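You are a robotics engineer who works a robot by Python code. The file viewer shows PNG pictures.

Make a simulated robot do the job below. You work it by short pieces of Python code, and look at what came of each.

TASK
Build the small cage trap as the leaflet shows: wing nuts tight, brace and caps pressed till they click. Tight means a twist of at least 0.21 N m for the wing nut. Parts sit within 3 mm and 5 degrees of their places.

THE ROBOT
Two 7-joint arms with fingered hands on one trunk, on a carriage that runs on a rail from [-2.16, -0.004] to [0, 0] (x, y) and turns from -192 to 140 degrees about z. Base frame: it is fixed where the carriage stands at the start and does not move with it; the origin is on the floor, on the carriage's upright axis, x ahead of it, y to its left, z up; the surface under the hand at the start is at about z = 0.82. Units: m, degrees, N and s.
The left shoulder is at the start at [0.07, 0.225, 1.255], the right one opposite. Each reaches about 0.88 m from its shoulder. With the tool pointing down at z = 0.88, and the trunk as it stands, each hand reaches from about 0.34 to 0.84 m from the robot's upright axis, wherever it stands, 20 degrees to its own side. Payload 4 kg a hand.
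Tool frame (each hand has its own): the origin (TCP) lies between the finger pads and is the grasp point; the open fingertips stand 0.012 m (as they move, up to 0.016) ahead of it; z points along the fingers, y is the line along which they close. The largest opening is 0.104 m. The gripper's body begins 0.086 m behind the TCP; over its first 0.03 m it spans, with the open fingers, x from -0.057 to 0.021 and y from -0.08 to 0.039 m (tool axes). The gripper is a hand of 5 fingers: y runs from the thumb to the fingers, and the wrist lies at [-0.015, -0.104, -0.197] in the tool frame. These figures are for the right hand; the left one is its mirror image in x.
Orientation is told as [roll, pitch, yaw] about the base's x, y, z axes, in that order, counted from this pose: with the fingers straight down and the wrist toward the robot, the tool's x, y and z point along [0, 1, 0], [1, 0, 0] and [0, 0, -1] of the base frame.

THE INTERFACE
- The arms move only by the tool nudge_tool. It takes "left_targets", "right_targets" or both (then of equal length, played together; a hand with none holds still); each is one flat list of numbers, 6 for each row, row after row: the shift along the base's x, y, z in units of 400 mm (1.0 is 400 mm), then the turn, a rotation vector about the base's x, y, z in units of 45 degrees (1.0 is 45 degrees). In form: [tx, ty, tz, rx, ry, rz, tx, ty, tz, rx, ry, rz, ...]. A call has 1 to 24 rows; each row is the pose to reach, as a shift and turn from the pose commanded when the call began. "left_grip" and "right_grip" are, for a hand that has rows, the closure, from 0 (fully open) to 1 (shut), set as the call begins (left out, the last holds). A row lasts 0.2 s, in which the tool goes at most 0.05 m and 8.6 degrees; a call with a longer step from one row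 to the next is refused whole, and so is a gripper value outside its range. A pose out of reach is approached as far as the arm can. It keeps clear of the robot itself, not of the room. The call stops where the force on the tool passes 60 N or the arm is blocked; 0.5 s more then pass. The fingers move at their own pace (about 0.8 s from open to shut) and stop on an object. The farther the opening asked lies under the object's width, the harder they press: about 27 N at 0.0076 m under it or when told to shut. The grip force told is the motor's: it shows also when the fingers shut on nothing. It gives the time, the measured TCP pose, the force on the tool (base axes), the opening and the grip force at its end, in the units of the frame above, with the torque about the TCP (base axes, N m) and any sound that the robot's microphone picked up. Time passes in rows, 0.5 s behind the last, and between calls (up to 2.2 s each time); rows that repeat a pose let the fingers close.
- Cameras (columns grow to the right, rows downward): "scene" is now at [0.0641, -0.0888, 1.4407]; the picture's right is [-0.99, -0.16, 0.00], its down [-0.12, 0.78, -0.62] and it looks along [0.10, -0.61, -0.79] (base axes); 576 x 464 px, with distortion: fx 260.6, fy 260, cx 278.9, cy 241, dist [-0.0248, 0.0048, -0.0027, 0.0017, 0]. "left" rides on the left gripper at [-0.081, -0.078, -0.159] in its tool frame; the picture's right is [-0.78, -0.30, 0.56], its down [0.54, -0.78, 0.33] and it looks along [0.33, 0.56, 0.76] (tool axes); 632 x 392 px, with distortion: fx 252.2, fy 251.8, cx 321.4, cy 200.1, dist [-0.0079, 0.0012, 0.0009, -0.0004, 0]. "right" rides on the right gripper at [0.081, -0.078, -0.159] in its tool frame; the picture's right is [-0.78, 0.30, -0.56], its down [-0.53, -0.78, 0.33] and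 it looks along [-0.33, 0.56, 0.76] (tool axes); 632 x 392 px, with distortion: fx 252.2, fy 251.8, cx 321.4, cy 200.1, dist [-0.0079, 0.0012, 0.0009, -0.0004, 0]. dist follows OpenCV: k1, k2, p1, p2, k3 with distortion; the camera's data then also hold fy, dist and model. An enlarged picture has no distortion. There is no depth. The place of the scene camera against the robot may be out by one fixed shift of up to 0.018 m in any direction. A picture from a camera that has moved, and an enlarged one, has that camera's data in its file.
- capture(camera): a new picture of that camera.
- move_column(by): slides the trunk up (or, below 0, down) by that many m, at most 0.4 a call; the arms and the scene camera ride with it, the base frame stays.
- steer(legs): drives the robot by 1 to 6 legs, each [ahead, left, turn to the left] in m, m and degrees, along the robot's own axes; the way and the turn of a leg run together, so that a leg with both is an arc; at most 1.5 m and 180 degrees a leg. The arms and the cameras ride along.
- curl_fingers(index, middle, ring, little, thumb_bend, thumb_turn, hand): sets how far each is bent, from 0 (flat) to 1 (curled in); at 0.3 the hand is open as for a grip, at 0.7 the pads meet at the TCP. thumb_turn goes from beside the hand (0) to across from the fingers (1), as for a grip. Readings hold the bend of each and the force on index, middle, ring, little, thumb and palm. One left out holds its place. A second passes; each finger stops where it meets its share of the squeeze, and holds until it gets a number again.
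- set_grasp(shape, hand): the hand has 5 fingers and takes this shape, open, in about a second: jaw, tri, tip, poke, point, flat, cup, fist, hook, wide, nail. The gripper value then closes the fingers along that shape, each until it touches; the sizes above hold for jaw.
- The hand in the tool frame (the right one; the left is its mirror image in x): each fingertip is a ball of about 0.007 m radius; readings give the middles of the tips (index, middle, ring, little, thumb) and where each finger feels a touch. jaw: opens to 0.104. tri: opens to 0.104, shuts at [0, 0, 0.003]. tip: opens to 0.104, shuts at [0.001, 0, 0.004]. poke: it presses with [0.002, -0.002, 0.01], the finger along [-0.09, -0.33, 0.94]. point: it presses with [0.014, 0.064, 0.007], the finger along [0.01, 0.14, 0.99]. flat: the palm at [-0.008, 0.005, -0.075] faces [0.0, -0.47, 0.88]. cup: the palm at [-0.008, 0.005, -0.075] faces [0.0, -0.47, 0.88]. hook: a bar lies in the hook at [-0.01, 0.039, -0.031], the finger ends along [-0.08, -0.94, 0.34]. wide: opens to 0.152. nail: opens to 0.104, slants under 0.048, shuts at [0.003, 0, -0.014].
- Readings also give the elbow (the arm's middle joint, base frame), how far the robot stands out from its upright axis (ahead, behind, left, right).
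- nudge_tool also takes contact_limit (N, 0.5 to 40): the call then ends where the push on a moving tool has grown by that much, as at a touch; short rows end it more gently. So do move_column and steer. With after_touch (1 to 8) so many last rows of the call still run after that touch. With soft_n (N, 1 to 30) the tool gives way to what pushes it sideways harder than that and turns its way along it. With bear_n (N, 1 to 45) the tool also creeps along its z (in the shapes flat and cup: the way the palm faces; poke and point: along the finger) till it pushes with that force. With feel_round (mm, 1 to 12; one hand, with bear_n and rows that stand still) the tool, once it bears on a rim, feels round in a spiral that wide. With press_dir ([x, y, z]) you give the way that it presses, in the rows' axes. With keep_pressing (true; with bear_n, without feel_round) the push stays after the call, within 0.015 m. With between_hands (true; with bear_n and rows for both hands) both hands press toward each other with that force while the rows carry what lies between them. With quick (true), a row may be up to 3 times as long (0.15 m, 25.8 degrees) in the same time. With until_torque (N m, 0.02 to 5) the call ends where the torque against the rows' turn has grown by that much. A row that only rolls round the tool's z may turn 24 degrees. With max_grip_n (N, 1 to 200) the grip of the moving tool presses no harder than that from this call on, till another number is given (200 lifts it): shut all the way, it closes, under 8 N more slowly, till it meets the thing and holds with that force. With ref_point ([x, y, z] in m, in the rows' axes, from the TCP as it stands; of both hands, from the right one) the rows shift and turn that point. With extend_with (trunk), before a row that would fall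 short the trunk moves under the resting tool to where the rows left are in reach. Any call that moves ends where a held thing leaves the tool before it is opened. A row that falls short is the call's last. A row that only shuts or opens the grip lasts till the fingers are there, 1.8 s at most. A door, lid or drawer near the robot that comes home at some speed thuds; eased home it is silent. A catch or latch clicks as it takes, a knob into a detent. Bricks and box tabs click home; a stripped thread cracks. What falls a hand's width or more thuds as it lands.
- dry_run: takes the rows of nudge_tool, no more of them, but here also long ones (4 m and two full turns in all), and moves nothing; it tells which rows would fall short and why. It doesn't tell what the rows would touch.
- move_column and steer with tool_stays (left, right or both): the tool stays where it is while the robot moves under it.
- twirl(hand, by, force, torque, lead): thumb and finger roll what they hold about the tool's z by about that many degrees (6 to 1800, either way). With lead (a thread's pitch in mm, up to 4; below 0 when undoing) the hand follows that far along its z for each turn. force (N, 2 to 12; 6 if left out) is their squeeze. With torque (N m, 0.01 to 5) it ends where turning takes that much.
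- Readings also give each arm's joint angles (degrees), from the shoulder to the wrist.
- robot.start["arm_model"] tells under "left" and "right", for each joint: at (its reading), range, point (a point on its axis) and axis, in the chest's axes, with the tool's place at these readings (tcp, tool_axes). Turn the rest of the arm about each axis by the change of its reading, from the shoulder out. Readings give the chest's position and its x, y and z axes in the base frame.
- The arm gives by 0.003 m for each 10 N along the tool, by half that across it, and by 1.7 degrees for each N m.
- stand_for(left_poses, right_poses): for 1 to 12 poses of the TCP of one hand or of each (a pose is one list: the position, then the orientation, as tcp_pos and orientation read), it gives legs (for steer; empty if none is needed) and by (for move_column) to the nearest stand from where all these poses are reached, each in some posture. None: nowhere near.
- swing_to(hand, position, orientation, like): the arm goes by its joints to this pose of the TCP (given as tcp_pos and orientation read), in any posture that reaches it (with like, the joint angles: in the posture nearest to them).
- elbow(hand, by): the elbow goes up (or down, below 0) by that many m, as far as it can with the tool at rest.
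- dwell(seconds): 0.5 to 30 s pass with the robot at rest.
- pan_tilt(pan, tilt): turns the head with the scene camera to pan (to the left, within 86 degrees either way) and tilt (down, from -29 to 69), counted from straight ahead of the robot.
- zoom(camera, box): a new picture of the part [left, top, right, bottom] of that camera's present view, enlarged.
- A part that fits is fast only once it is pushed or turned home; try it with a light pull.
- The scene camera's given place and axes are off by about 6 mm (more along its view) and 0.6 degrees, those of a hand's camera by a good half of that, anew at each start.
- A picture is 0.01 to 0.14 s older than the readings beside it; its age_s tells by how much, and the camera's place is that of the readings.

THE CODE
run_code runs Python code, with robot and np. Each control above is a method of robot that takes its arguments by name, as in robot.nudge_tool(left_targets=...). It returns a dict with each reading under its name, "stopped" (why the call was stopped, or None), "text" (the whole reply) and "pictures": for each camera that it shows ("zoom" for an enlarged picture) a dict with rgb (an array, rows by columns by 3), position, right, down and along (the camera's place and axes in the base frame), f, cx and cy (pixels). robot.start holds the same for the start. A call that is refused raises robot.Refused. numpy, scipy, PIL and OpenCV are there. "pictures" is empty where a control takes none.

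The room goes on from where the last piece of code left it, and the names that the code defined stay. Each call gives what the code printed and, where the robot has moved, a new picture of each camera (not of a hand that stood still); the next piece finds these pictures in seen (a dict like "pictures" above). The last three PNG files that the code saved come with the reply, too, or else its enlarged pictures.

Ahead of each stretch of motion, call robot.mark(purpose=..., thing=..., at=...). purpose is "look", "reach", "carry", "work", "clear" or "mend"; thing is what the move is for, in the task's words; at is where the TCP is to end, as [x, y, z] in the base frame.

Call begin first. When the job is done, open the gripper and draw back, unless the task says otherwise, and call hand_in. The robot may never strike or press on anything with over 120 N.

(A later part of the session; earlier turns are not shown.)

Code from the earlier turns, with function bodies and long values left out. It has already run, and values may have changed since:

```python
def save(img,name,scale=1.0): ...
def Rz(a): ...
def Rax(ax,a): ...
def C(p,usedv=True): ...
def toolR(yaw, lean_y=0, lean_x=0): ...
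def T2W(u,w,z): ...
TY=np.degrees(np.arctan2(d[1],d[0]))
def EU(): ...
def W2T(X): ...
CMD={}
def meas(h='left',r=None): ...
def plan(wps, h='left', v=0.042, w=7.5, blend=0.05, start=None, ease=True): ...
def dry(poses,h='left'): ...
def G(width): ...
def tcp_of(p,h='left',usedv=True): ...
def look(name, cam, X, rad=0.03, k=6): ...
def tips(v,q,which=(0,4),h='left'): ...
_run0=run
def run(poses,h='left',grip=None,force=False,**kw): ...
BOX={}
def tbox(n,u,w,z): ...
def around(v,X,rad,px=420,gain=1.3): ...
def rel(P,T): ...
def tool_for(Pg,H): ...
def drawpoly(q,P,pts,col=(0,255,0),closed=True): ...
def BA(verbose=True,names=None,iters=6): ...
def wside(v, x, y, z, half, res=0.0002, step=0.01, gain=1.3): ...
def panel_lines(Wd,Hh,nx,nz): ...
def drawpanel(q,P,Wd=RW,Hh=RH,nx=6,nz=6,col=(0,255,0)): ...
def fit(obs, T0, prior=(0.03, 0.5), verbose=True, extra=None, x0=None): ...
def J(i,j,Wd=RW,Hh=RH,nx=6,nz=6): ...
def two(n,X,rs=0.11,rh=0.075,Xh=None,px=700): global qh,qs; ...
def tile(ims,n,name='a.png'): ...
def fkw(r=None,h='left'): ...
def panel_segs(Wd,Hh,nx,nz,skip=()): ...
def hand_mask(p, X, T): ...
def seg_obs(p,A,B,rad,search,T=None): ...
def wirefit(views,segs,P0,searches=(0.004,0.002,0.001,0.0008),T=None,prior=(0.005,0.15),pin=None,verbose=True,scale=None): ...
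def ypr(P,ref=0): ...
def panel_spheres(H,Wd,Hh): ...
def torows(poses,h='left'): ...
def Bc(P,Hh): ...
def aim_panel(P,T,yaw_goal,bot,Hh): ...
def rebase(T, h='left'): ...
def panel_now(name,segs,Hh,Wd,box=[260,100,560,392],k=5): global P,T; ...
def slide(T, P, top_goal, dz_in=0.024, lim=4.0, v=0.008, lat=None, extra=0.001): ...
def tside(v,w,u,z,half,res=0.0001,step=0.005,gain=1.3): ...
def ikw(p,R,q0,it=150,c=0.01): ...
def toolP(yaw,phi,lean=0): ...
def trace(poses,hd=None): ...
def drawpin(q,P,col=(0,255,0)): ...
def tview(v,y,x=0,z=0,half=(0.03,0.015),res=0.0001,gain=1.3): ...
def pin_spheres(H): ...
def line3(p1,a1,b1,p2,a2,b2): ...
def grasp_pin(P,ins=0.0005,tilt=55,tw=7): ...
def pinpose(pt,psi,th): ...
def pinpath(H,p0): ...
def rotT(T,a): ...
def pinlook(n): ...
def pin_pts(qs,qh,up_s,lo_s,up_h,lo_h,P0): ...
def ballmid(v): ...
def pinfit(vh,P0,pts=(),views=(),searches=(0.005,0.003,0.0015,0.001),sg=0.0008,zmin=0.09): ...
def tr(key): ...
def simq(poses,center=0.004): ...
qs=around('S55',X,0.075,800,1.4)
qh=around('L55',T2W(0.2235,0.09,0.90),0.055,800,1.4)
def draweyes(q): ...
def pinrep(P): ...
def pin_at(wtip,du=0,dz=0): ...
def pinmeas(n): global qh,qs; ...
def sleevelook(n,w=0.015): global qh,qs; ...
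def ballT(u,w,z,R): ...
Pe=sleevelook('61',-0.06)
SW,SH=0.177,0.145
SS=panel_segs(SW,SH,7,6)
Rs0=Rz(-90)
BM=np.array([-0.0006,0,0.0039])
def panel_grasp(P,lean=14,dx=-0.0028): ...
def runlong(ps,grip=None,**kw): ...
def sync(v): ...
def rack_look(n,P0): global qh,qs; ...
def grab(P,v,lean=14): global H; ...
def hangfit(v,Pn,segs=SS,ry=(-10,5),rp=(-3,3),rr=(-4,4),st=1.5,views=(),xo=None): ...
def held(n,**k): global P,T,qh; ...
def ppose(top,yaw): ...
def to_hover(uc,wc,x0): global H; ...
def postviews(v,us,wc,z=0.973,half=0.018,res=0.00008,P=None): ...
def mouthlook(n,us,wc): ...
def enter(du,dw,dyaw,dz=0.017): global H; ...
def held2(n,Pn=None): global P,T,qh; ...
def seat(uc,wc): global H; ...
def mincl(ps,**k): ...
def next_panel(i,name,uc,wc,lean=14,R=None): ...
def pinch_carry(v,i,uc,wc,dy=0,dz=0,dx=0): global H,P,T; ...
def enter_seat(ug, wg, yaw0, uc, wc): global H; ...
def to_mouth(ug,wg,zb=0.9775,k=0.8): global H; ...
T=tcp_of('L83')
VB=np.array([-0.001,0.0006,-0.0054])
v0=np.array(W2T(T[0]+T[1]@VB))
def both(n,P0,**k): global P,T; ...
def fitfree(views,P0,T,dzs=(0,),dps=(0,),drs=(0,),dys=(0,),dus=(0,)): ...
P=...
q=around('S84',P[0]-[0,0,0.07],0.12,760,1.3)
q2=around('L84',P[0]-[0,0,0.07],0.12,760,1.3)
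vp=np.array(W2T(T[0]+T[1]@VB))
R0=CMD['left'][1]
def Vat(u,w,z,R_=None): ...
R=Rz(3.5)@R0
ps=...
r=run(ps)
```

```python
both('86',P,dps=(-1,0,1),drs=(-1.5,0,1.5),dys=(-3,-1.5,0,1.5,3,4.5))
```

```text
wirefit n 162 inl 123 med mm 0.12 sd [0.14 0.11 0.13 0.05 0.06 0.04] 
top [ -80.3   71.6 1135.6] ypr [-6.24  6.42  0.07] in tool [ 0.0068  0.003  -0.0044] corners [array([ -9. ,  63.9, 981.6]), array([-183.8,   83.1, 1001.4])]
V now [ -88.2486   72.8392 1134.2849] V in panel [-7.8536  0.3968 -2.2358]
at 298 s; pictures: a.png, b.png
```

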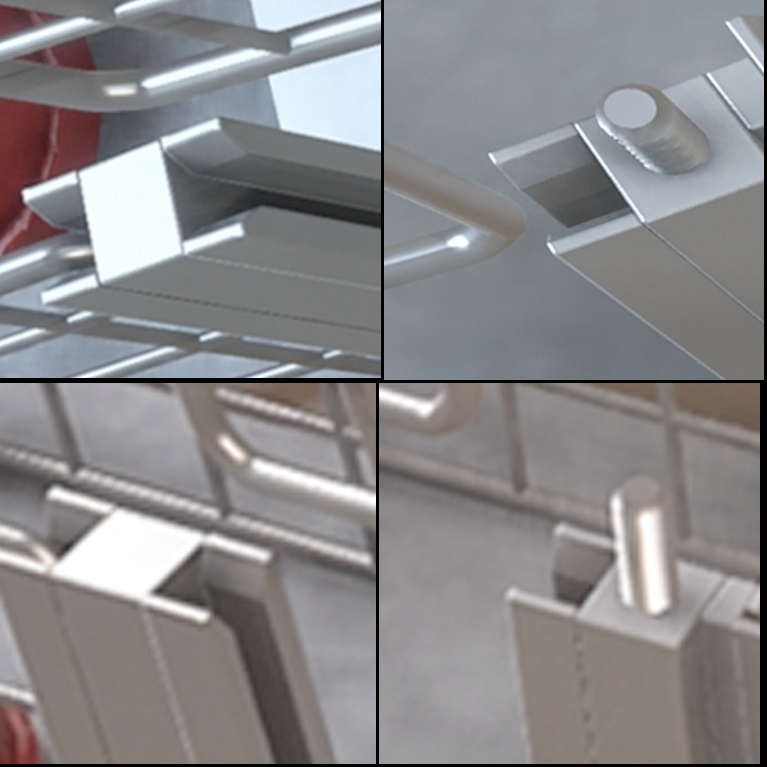

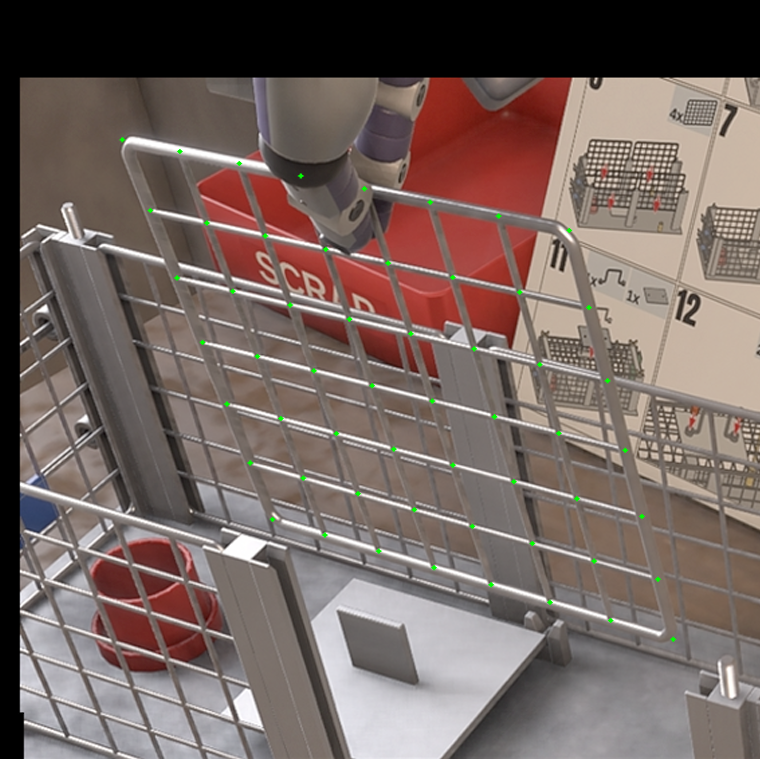

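```python
vp=np.array(W2T(T[0]+T[1]@VB));CMD['left']=(T[0],CMD['left'][1]);R0=CMD['left'][1];R=Rz(6.2)@R0
ps=[Vat(vp[0]-0.0013*t,vp[1]-0.0005*t,vp[2]-0.003*t,Rz(6.2*t)@R0) for t in(0.15,0.4,0.65,0.88,1,1)]
r=run(ps);print(r['left_fingertips'])
both('87',(T2W(-0.0815,0.072,1.1326),Rz(TY)@Rax([0,1,0],6.4)),dps=(-1,0,1),drs=(-1.5,0,1.5),dys=(-4.5,-3,-1.5,0,1.5,3))
tile(postviews('L87',(-0.008,-0.185),0.072),2,'b.png')
```

```text
t 299.4 stop: None | p [0.5085, -0.4664, 1.1257] o [13.6, -10.9, -65.4] F [-0.8, 0.2, -1.9] T [0.0, -0.02, 0.02] w 0.0 gf 5.7 ff [0.0, 0.1, 0.0, 0.0, 0.0, 0.0] q [65.2, 108.9, -63.8, 127.2, 50.1, -70.4, 58.4] cz 1.2619 | left joints allow a turn about the tool's z of: [140.0, -50.0]
   meas-cmd mm [ 1.2  1.4 -0.6] deg [-0.12  0.27 -0.26]
[[-0.003, 0.003, 0.0028], [0.0083, -0.0025, -0.0597], [0.0265, -0.0044, -0.0648], [0.0374, -0.0061, -0.0703], [0.001, -0.0028, 0.0021]]
wirefit n 164 inl 119 med mm 0.18 sd [0.14 0.11 0.11 0.05 0.06 0.04] 
top [ -80.1   72.5 1131.1] ypr [-0.35  6.49 -0.54] in tool [ 0.0069  0.0034 -0.0028] corners [array([ -8.6,  70.7, 977. ]), array([-184.4,   71.8,  997. ])]
V now [ -88.8341   73.4509 1131.2296] V in panel [-8.7004  0.9227 -0.8551]
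at 299 s; pictures: scene, left, a.png, b.png
```

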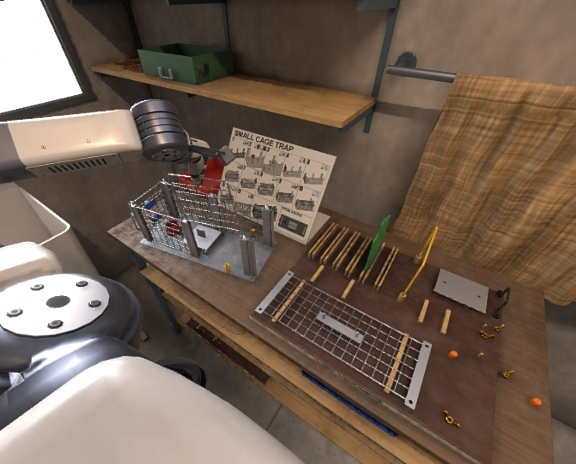

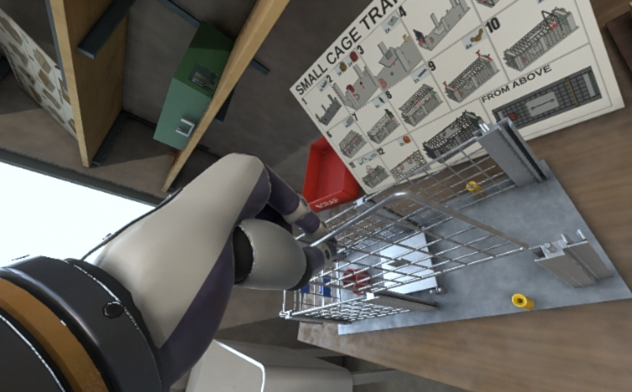

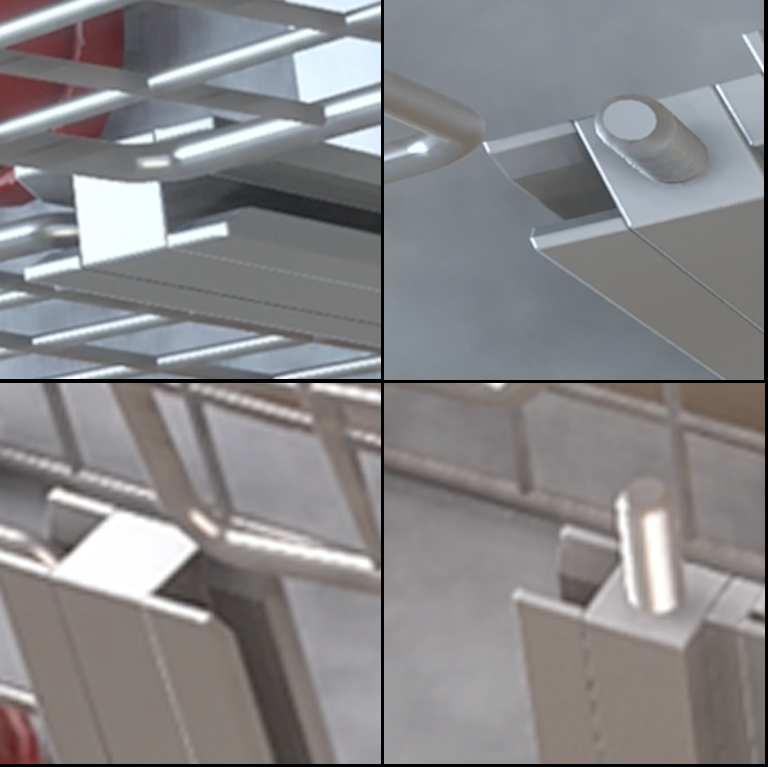

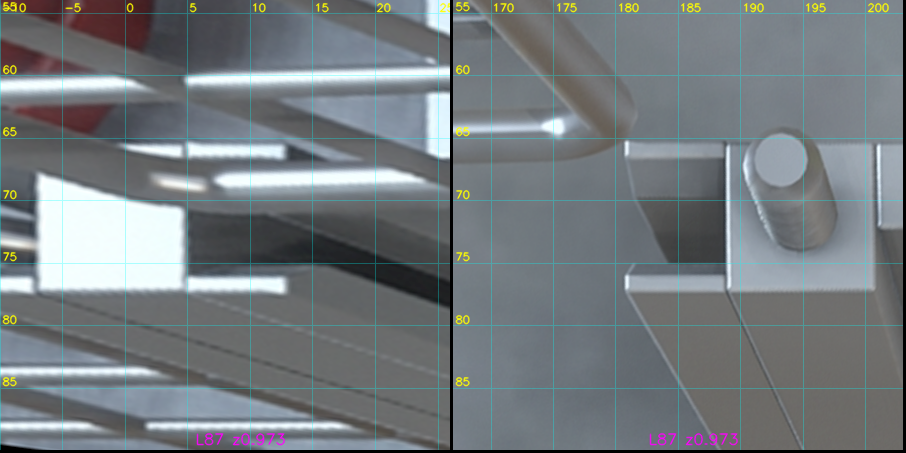

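```python
vp=np.array(W2T(T[0]+T[1]@VB));CMD['left']=(T[0],CMD['left'][1]);R=CMD['left'][1]
ps=[Vat(vp[0]+du,vp[1]+dw,vp[2]-dz) for du,dw,dz in((0,0.0002,0.002),(0,0.0003,0.005),(0,0.0002,0.009),(0,0,0.013),(0,-0.0005,0.017),(0,-0.0008,0.021),(-0.0003,-0.001,0.025),(-0.001,-0.001,0.028),(-0.002,-0.001,0.031))]
r=run(ps,contact_limit=4);print(r['left_fingertips'])
both('88',(T2W(-0.082,0.0715,1.100),Rz(TY)@Rax([0,1,0],6)),dps=(-1,0,1),dzs=(0,0.003,0.006),dys=(-1.5,0,1.5))
```

```text
t 301.6 stop: None | p [0.5056, -0.4692, 1.0948] o [13.8, -10.9, -65.5] F [0.1, -0.4, -0.7] T [0.02, -0.01, 0.02] w 0.0 gf 6.4 ff [0.0, 0.0, 0.0, 0.0, 0.0, 0.1] q [63.1, 108.0, -67.8, 127.3, 45.0, -67.6, 62.8] cz 1.2619 | left joints allow a turn about the tool's z of: [150.0, -50.0]
   meas-cmd mm [-0.4 -1.3 -0.4] deg [-0.04  0.09 -0.32]
[[-0.003, 0.003, 0.0028], [0.0083, -0.0025, -0.0597], [0.0265, -0.0044, -0.0648], [0.0374, -0.0061, -0.0703], [0.001, -0.0028, 0.0021]]
wirefit n 164 inl 101 med mm 0.2 sd [0.16 0.12 0.14 0.05 0.08 0.05] 
top [ -80.6   70.5 1101.9] ypr [0.2  6.67 0.38] in tool [ 0.0072  0.0035 -0.0039] corners [array([ -9.6,  71.7, 947.7]), array([-185.4,   71.1,  968.2])]
V now [ -89.3695   71.4352 1100.9516] V in panel [-8.5577  0.9136 -2.011 ]
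at 302 s; pictures: scene, left, a.png, b.png
```

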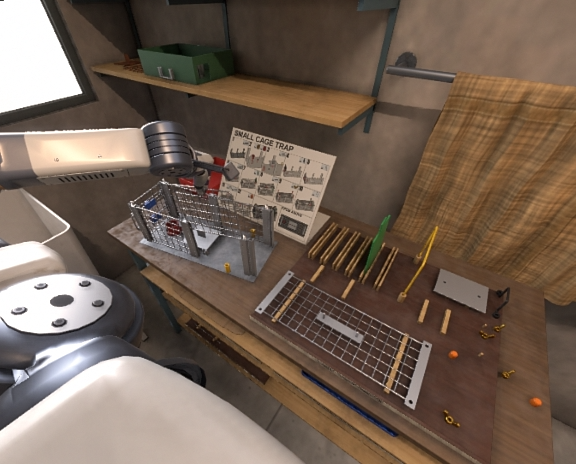

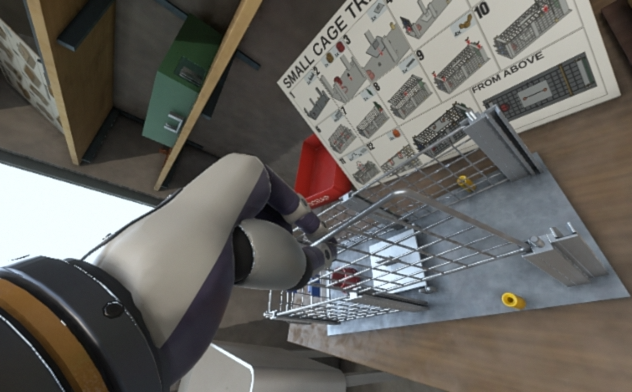

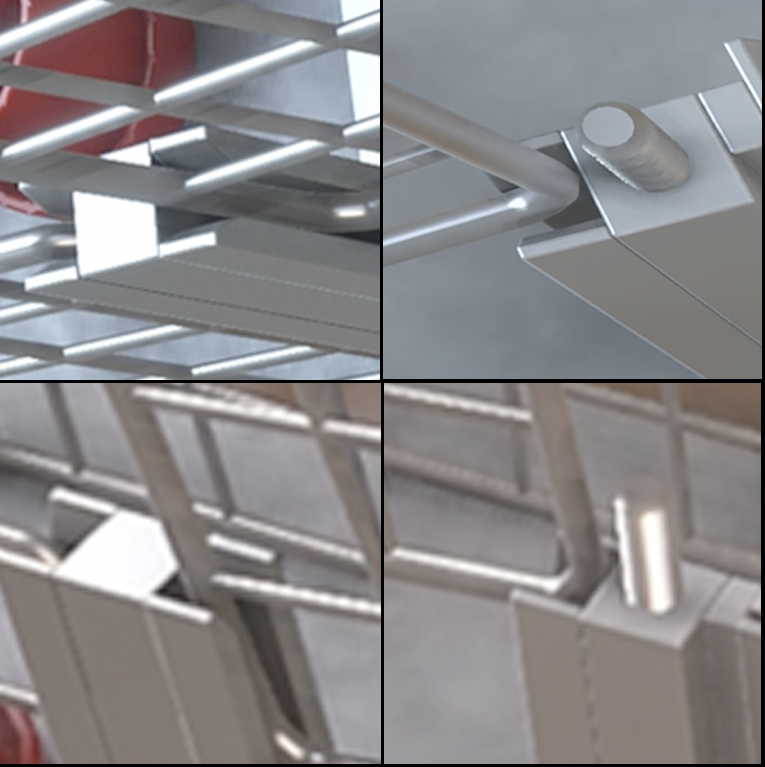

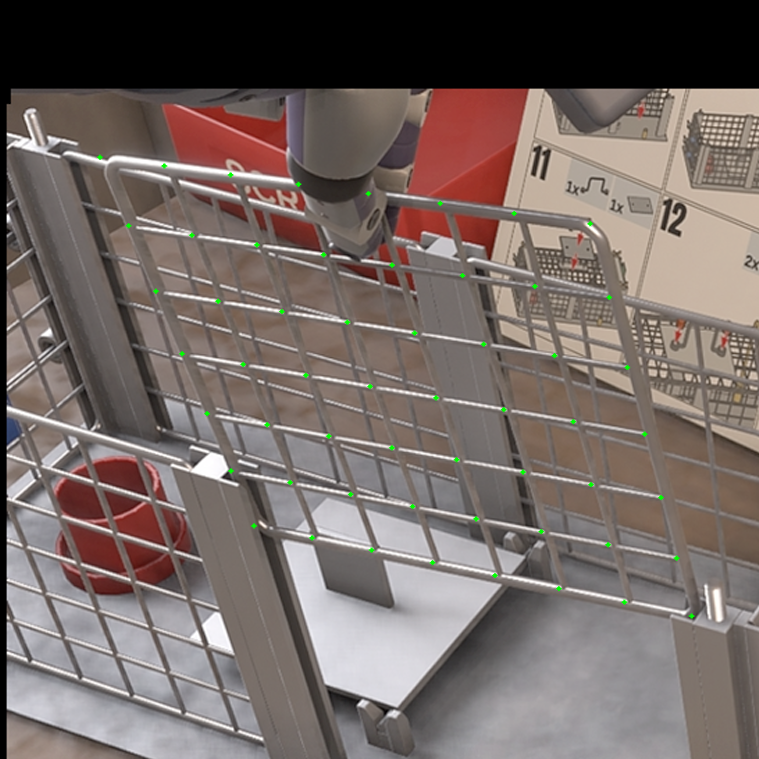

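```python
vp=np.array(W2T(T[0]+T[1]@VB));CMD['left']=(T[0],CMD['left'][1]);R=CMD['left'][1]
W=[(Vat(u,0.0722,z)[0],None,v) for u,z,v in((-0.0925,1.096,0.004),(-0.098,1.088,0.005),(-0.1025,1.070,0.006),(-0.1045,1.03,0.009),(-0.105,0.975,0.01),(-0.105,0.9665,0.005))]
r=runlong(plan(W,blend=0.003,ease=False),contact_limit=4);print(r['left_fingertips'])
both('89',(T2W(-0.0975,0.072,0.970),Rz(TY)),dzs=(0,0.003,0.006))
```

```text
t 307.6 stop: None | p [0.4914, -0.4722, 0.9624] o [13.7, -10.8, -65.4] F [0.6, 0.2, 0.4] T [-0.02, 0.01, -0.04] w 0.0 gf 6.5 ff [0.0, 0.0, 0.0, 0.1, 0.0, 0.0] q [52.9, 98.7, -82.5, 123.8, 20.8, -61.9, 85.1] cz 1.262 | left joints allow a turn about the tool's z of: [40.0, -100.0]
   meas-cmd mm [-0.8 -1.1  0.9] deg [ 0.01  0.22 -0.24]
[[-0.0021, 0.0029, 0.0028], [0.0083, -0.0025, -0.0597], [0.0265, -0.0044, -0.0648], [0.0374, -0.0061, -0.0703], [0.001, -0.002, 0.0014]]
wirefit n 124 inl 85 med mm 0.18 sd [0.18 0.12 0.18 0.05 0.08 0.07] 
top [-98.7  71.2 969.8] ypr [0.17 0.32 0.89] in tool [ 0.0069  0.0034 -0.0062] corners [array([-11. ,  73.7, 824.3]), array([-188. ,   73.2,  825.3])]
V now [-106.4781   71.6619  966.6753] V in panel [-7.8052  0.4505 -3.1447]
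at 308 s; pictures: scene, left, a.png, b.png
```

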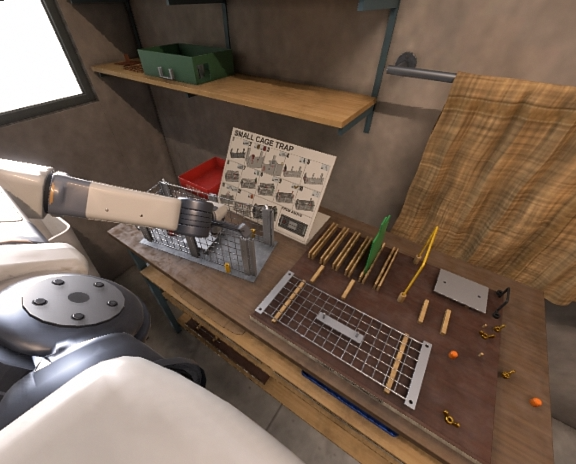

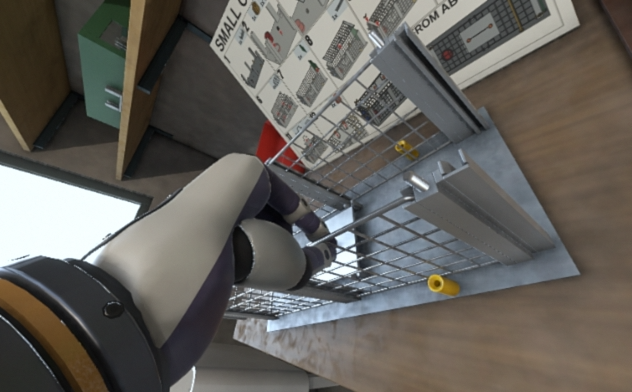

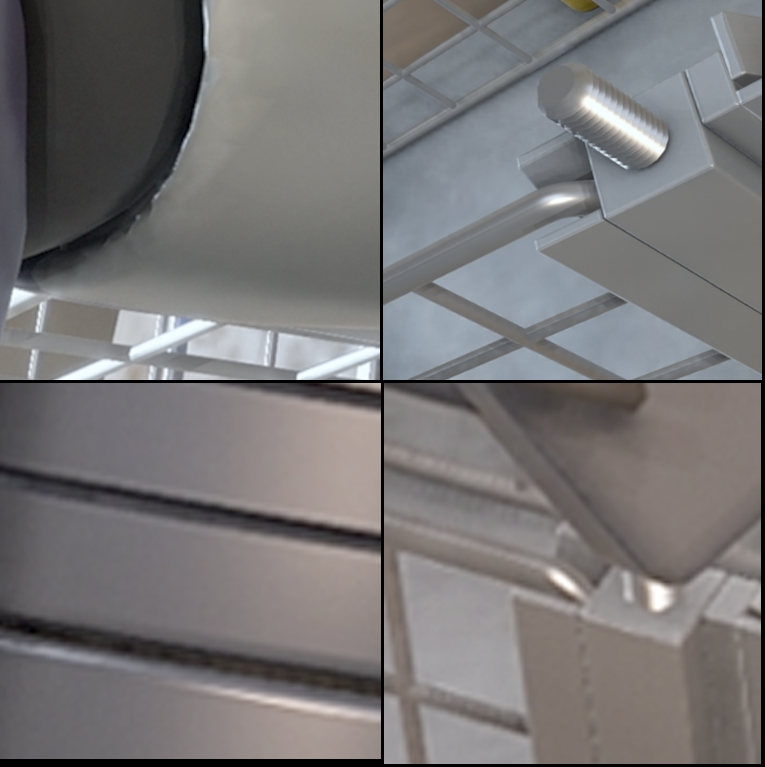

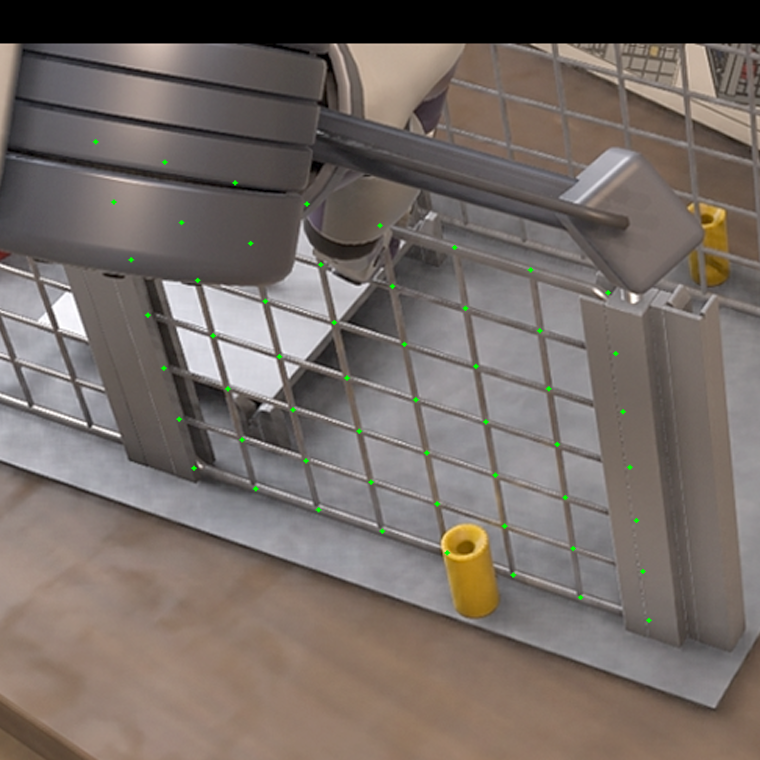

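```python
tbox('side3',(-0.189,-0.006),(0.070,0.074),(0.823,0.972))
sync('L89');T0_=CMD['left'];Rd=toolR(-174,12)
Tg=(np.array([0.110,-0.7385,0.9905])-Rd@BM,Rd)
ps=plan([(T0_[0]+[0,0.002,0.05],None,0.02),((0.33,-0.58,1.07),toolR(-120,14,-4)),((0.14,-0.70,1.06),toolR(-168,13)),(Tg[0]+[0,0,0.03],Tg[1],0.025),(Tg[0],Tg[1],0.009)],blend=0.03)
assert mincl(ps[2:],top=5,skip=('doortab',))>2
robot.mark(purpose='clear',thing='side panel',at=[float(x) for x in T0_[0]+[0,0,0.05]])
r=run([T0_,T0_]+ps[:3],grip=G(0.022))
robot.mark(purpose='reach',thing='door',at=[float(x) for x in Tg[0]])
r=runlong(ps[3:])
DW,DH,TW,TH=0.138,0.149,0.040,0.025
def door_pts(s=1):return [(-DW/2,s*.002,-DH),(-DW/2,s*.002,0),(-TW/2,s*.002,0),(-TW/2,s*.002,TH),(TW/2,s*.002,TH),(TW/2,s*.002,0),(DW/2,s*.002,0),(DW/2,s*.002,-DH)]
PD=(np.array([0.1117,-0.738,0.977]),Rax([0,1,0],2.3)@Rs0)
look('L90','left',[PD[0]+PD[1]@np.array(p) for p in door_pts()],0.02,5);look('S90','scene',[PD[0]+PD[1]@np.array(p) for p in door_pts()],0.02,6)
a=around('L90',PD[0]-[0,0,0.04],0.10,800,1.3);b=around('S90',PD[0]-[0,0,0.06],0.11,800,1.3)
drawpoly(a,PD,door_pts(1),(255,0,0),True);drawpoly(b,PD,door_pts(-1),(255,0,0),True);tips('L90',a);tile([a['rgb'],b['rgb']],2,'a.png');print(tcp_of('L90')[0],fkw()[0])
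```

```text
clear mm: [(6.8, 'door', 'itip', 20), (28.1, 'side3', 'ttip', 0), (39.4, 'studFN', 'ttip', 3), (48.4, 'postFN', 'ttip', 3), (80.0, 'brace', 'ipip', 20)] | rows 21 ik err 0.0000 q_end [ 71.  30. -61.  54.  93. -67. -67.]
t 309.8 stop: None | p [0.4834, -0.4737, 1.0103] o [13.7, -10.5, -67.3] F [0.6, 0.1, 0.1] T [-0.01, -0.01, 0.0] w 0.0231 gf 0.0 ff [0.1, 0.0, 0.0, 0.1, 0.0, 0.1] q [60.6, 102.1, -81.3, 127.2, 29.2, -63.5, 75.7] cz 1.2641 | left joints allow a turn about the tool's z of: [230.0, -70.0]
   meas-cmd mm [-1.7  0.6 -2. ] deg [ 0.02  0.36 -0.08]
t 314.2 stop: None | p [0.108, -0.7363, 0.9925] o [11.8, 0.2, -174.0] F [-0.7, -0.5, -0.3] T [0.01, 0.01, 0.01] w 0.0231 gf 0.2 ff [0.0, 0.0, 0.0, 0.1, 0.0, 0.0] q [72.9, 31.0, -66.1, 53.7, 96.9, -65.3, -67.0] cz 1.2618 | left joints allow a turn about the tool's z of: [30.0, -190.0]
   meas-cmd mm [-2.   2.  -1.9] deg [ 0.22 -0.18  0.  ]
[ 0.1094 -0.7367  0.9937] [ 0.1098 -0.7369  0.994 ]
at 314 s; pictures: scene, left, a.png
```

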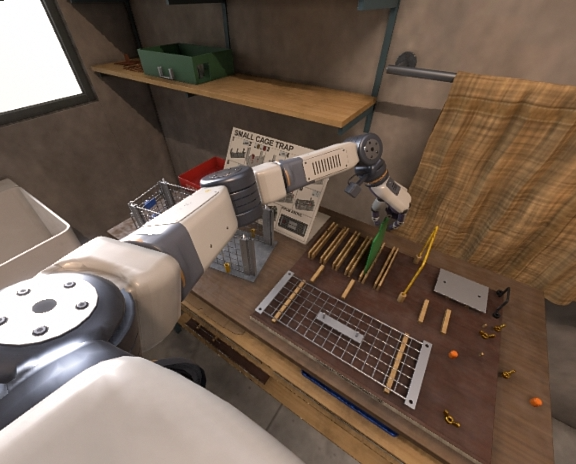

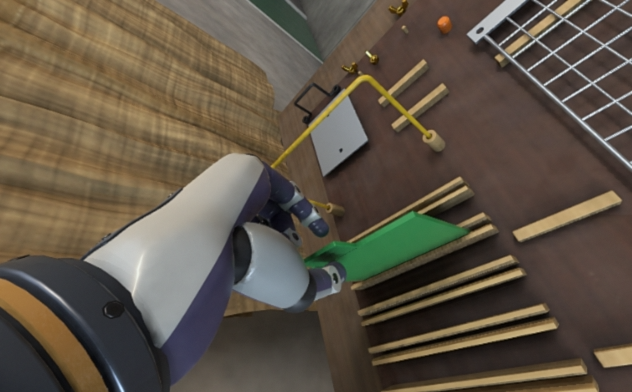

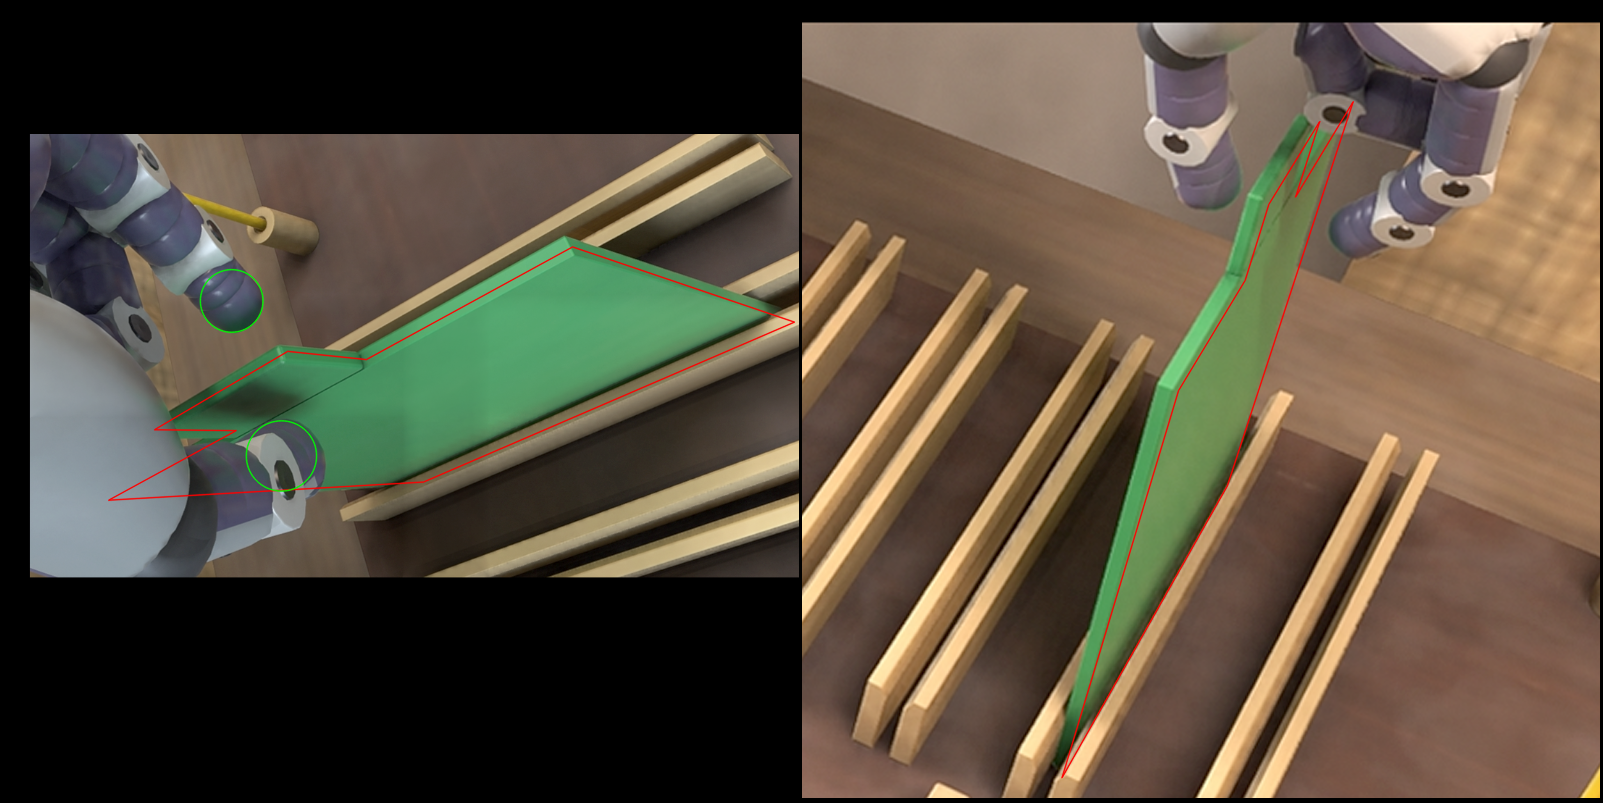

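```python
sync('L90');Tc=(CMD['left'][0]+[0,-0.0015,0],CMD['left'][1])
bm=Tc[0]+Tc[1]@BM;Pq=(np.array([bm[0]-0.0003,-0.7388,0.977]),Rz(-90));H=rel(Pq,Tc)
for k in('door','doortab'):BOX.pop(k,None)
def door_spheres(H):return np.array([np.r_[H[0]+H[1]@np.array([x,0,-z]),0.003] for x in np.linspace(-DW/2,DW/2,9) for z in(0.0,DH/2,DH)])
x0=Pq[0][0];UD=-0.211;YD=TY-90
key=[((x0,-0.7388,0.992),-90,0.008),((x0,-0.735,1.03),-90,0.018),((x0+0.04,-0.69,1.11),-88,0.036),(T2W(UD-0.07,0,1.15),YD-2,0.036),(T2W(UD,0,1.136),YD,0.02)]
ps=plan([(*tool_for(ppose(*k[:2]),H),k[2]) for k in key],w=6.5,start=Tc,blend=0.04)
assert mincl(ps[3:],extra=door_spheres(H),top=5)>2
t=dry(ps[:24]);assert t.startswith('every'),t
r=run([Tc]*4,grip=1,max_grip_n=12);print(r['left_fingertips'])
f=np.array(r['left_fingertips']);assert np.linalg.norm(f[0]-f[4])>0.009 and min(r['left_finger forces'][0],r['left_finger forces'][4])>4
robot.mark(purpose='carry',thing='door',at=[float(x) for x in T2W(UD,0,0.99)])
r=_run0(ps);print(r['left_fingertips'])
def doorlook(n):
    global T,Pe,qh,qs
    Pe=(CMD['left'][0]+CMD['left'][1]@H[0],CMD['left'][1]@H[1]);X=[Pe[0]+Pe[1]@np.array(p) for p in door_pts()]+[T2W(UD,s*0.07,0.97) for s in(1,-1)]
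    look('L'+n,'left',X,0.025,6);look('S'+n,'scene',X,0.025,6);T=tcp_of('L'+n);Pe=(T[0]+T[1]@H[0],T[1]@H[1])
    qh=around('L'+n,Pe[0]-[0,0,0.05],0.11,900,1.3);qs=around('S'+n,Pe[0]-[0,0,0.08],0.12,900,1.3)
    a=dict(qh,rgb=qh['rgb'].copy());b=dict(qs,rgb=qs['rgb'].copy())
    drawpoly(a,Pe,door_pts(1),(255,0,0),True);drawpoly(b,Pe,door_pts(-1),(255,0,0),True);tile([a['rgb'],b['rgb']],2,'a.png')
doorlook('91')
```

```text
clear mm: [(8.7, 'studFF', 'part', 14), (8.7, 'studFN', 'part', 14), (10.0, 'postFF', 'part', 14), (10.0, 'postFN', 'part', 14), (23.6, 'side1', 'part', 14)] | rows 15 ik err 0.0000 q_end [ 73.  82. -56.  88. 114. -79. -62.]
t 315.4 stop: None | p [0.108, -0.7367, 0.9925] o [11.8, 0.2, -174.0] F [-0.5, 0.0, 0.1] T [-0.02, 0.02, 0.01] w 0.0 gf 11.9 ff [3.9, 0.0, 0.0, 0.0, 3.9, 0.0] q [72.9, 30.9, -66.0, 53.5, 96.9, -65.3, -67.1] cz 1.2618 | left joints allow a turn about the tool's z of: [30.0, -190.0]
   meas-cmd mm [-1.1  1.4 -1. ] deg [ 0.22 -0.18  0.  ]
[[-0.0025, 0.0051, 0.0037], [0.0089, -0.004, -0.0481], [0.0249, -0.0076, -0.0559], [0.0362, -0.0078, -0.0614], [-0.0006, -0.0094, 0.0025]]
Traceback (most recent call last):
  File "code179", line 12, in <module>
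    f=np.array(r['left_fingertips']);assert np.linalg.norm(f[0]-f[4])>0.009 and min(r['left_finger forces'][0],r['left_finger forces'][4])>4
                                            ^^^^^^^^^^^^^^^^^^^^^^^^^^^^^^^^^^^^^^^^^^^^^^^^^^^^^^^^^^^^^^^^^^^^^^^^^^^^^^^^^^^^^^^^^^^^^^^^
AssertionError
at 315 s; pictures: scene, left
```

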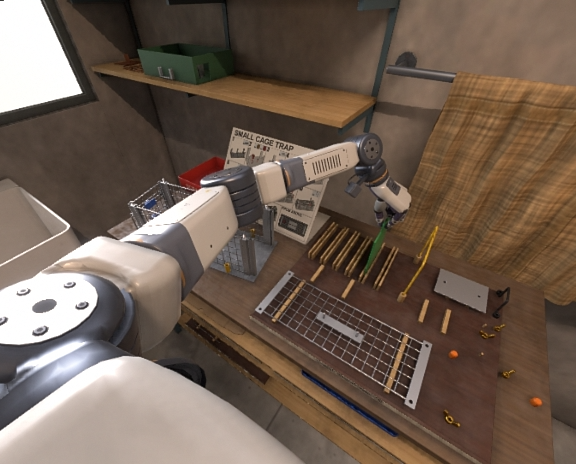

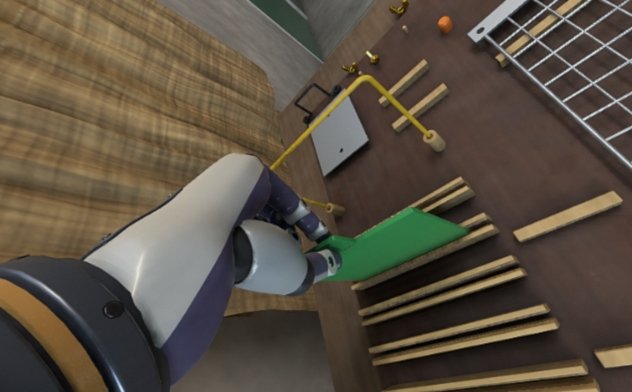

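```python
robot.mark(purpose='carry',thing='door',at=[float(x) for x in T2W(UD,0,0.99)])
r=run(ps[:3]);print(r['left_fingertips'],ps[2][0]-Tc[0])
def doorlook(n):
    global T,Pe,qh,qs
    Pe=(CMD['left'][0]+CMD['left'][1]@H[0],CMD['left'][1]@H[1]);X=[Pe[0]+Pe[1]@np.array(p) for p in door_pts()]
    look('L'+n,'left',X,0.035,6);look('S'+n,'scene',X,0.035,6);T=tcp_of('L'+n);Pe=(T[0]+T[1]@H[0],T[1]@H[1])
    qh=around('L'+n,Pe[0]-[0,0,0.05],0.11,900,1.3);qs=around('S'+n,Pe[0]-[0,0,0.08],0.12,900,1.3)
    a=dict(qh,rgb=qh['rgb'].copy());b=dict(qs,rgb=qs['rgb'].copy())
    drawpoly(a,Pe,door_pts(1),(255,0,0),True);drawpoly(b,Pe,door_pts(-1),(255,0,0),True);tile([a['rgb'],b['rgb']],2,'a.png')
doorlook('91')
```

```text
t 316.6 stop: None | p [0.1103, -0.7372, 1.0184] o [11.8, 0.1, -174.0] F [-0.5, -0.6, -2.4] T [-0.02, 0.01, 0.02] w 0.0 gf 11.9 ff [10.9, 0.0, 0.0, 0.0, 10.8, 0.0] q [74.6, 31.7, -65.3, 54.9, 96.6, -67.4, -65.4] cz 1.2618 | left joints allow a turn about the tool's z of: [30.0, -190.0]
   meas-cmd mm [ 1.2 -0.   0.5] deg [ 0.21 -0.08  0.  ]
[[-0.0025, 0.0051, 0.0037], [0.009, -0.0034, -0.0587], [0.0246, -0.0065, -0.0647], [0.0362, -0.0075, -0.0695], [0.0006, -0.0083, 0.0034]] [0.     0.0009 0.0245]
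at 317 s; pictures: scene, left, a.png
```

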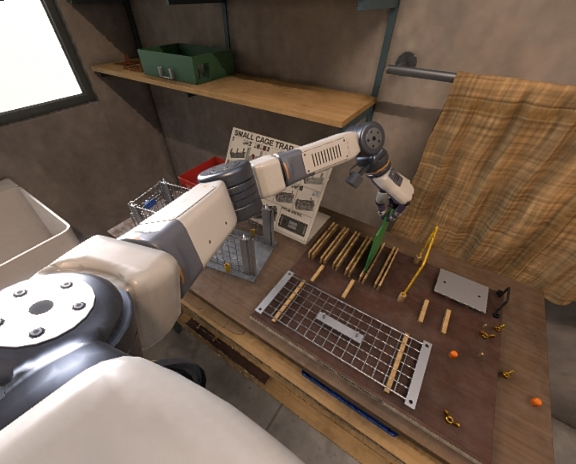

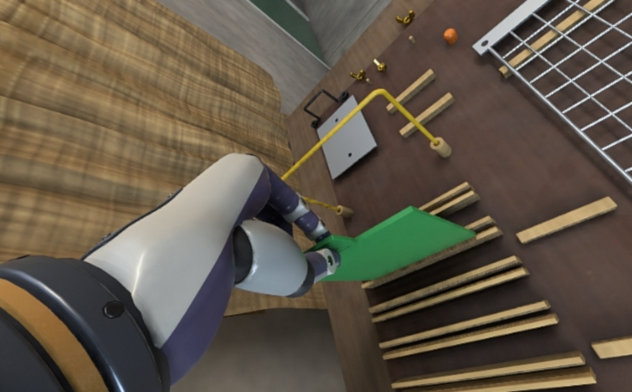

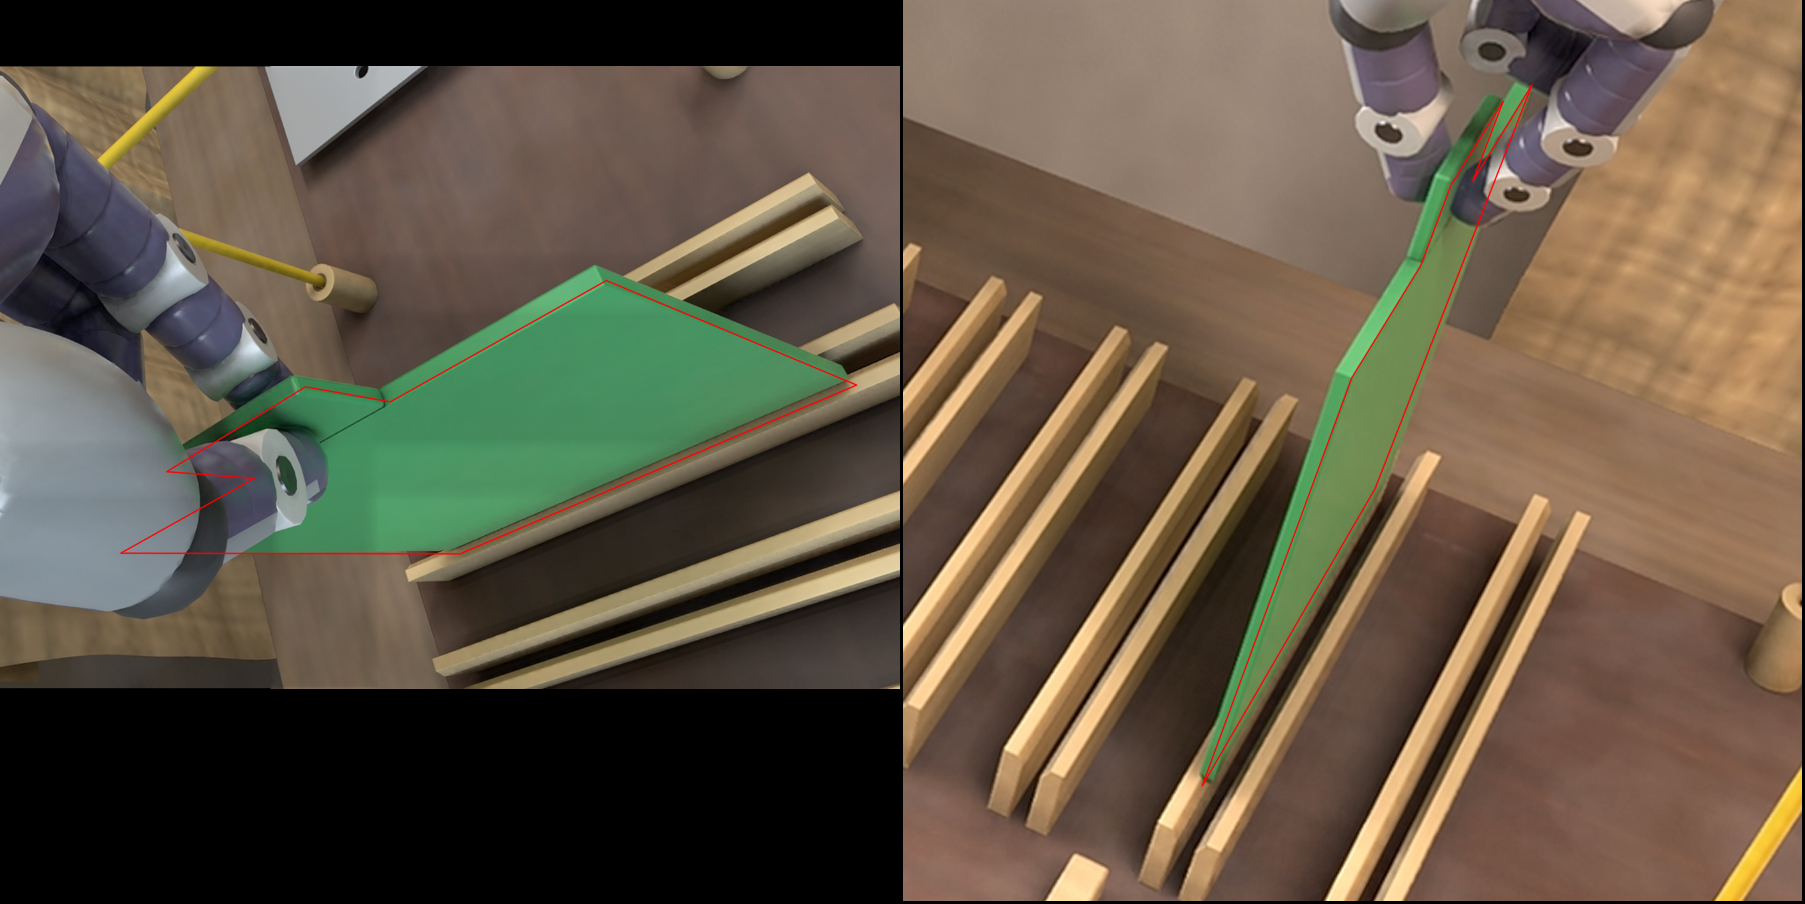

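```python
r=run(ps[3:]);print(r['left_fingertips'])
doorlook('92')
```

```text
t 320.1 stop: None | p [0.4021, -0.5636, 1.1505] o [11.6, 0.3, -162.1] F [-0.3, -0.5, -3.5] T [0.02, 0.03, 0.0] w 0.0 gf 12.6 ff [10.9, 0.0, 0.0, 0.1, 10.7, 0.0] q [72.2, 82.0, -54.8, 88.2, 113.1, -79.3, -62.1] cz 1.2622 | left joints allow a turn about the tool's z of: [120.0, -210.0]
   meas-cmd mm [ 0.8 -0.1 -2. ] deg [ 0.47 -0.16  0.02]
[[-0.0025, 0.0051, 0.0037], [0.0092, -0.0023, -0.059], [0.0247, -0.004, -0.066], [0.0372, -0.0053, -0.0711], [0.0006, -0.0083, 0.0034]]
at 320 s; pictures: scene, left, a.png
```

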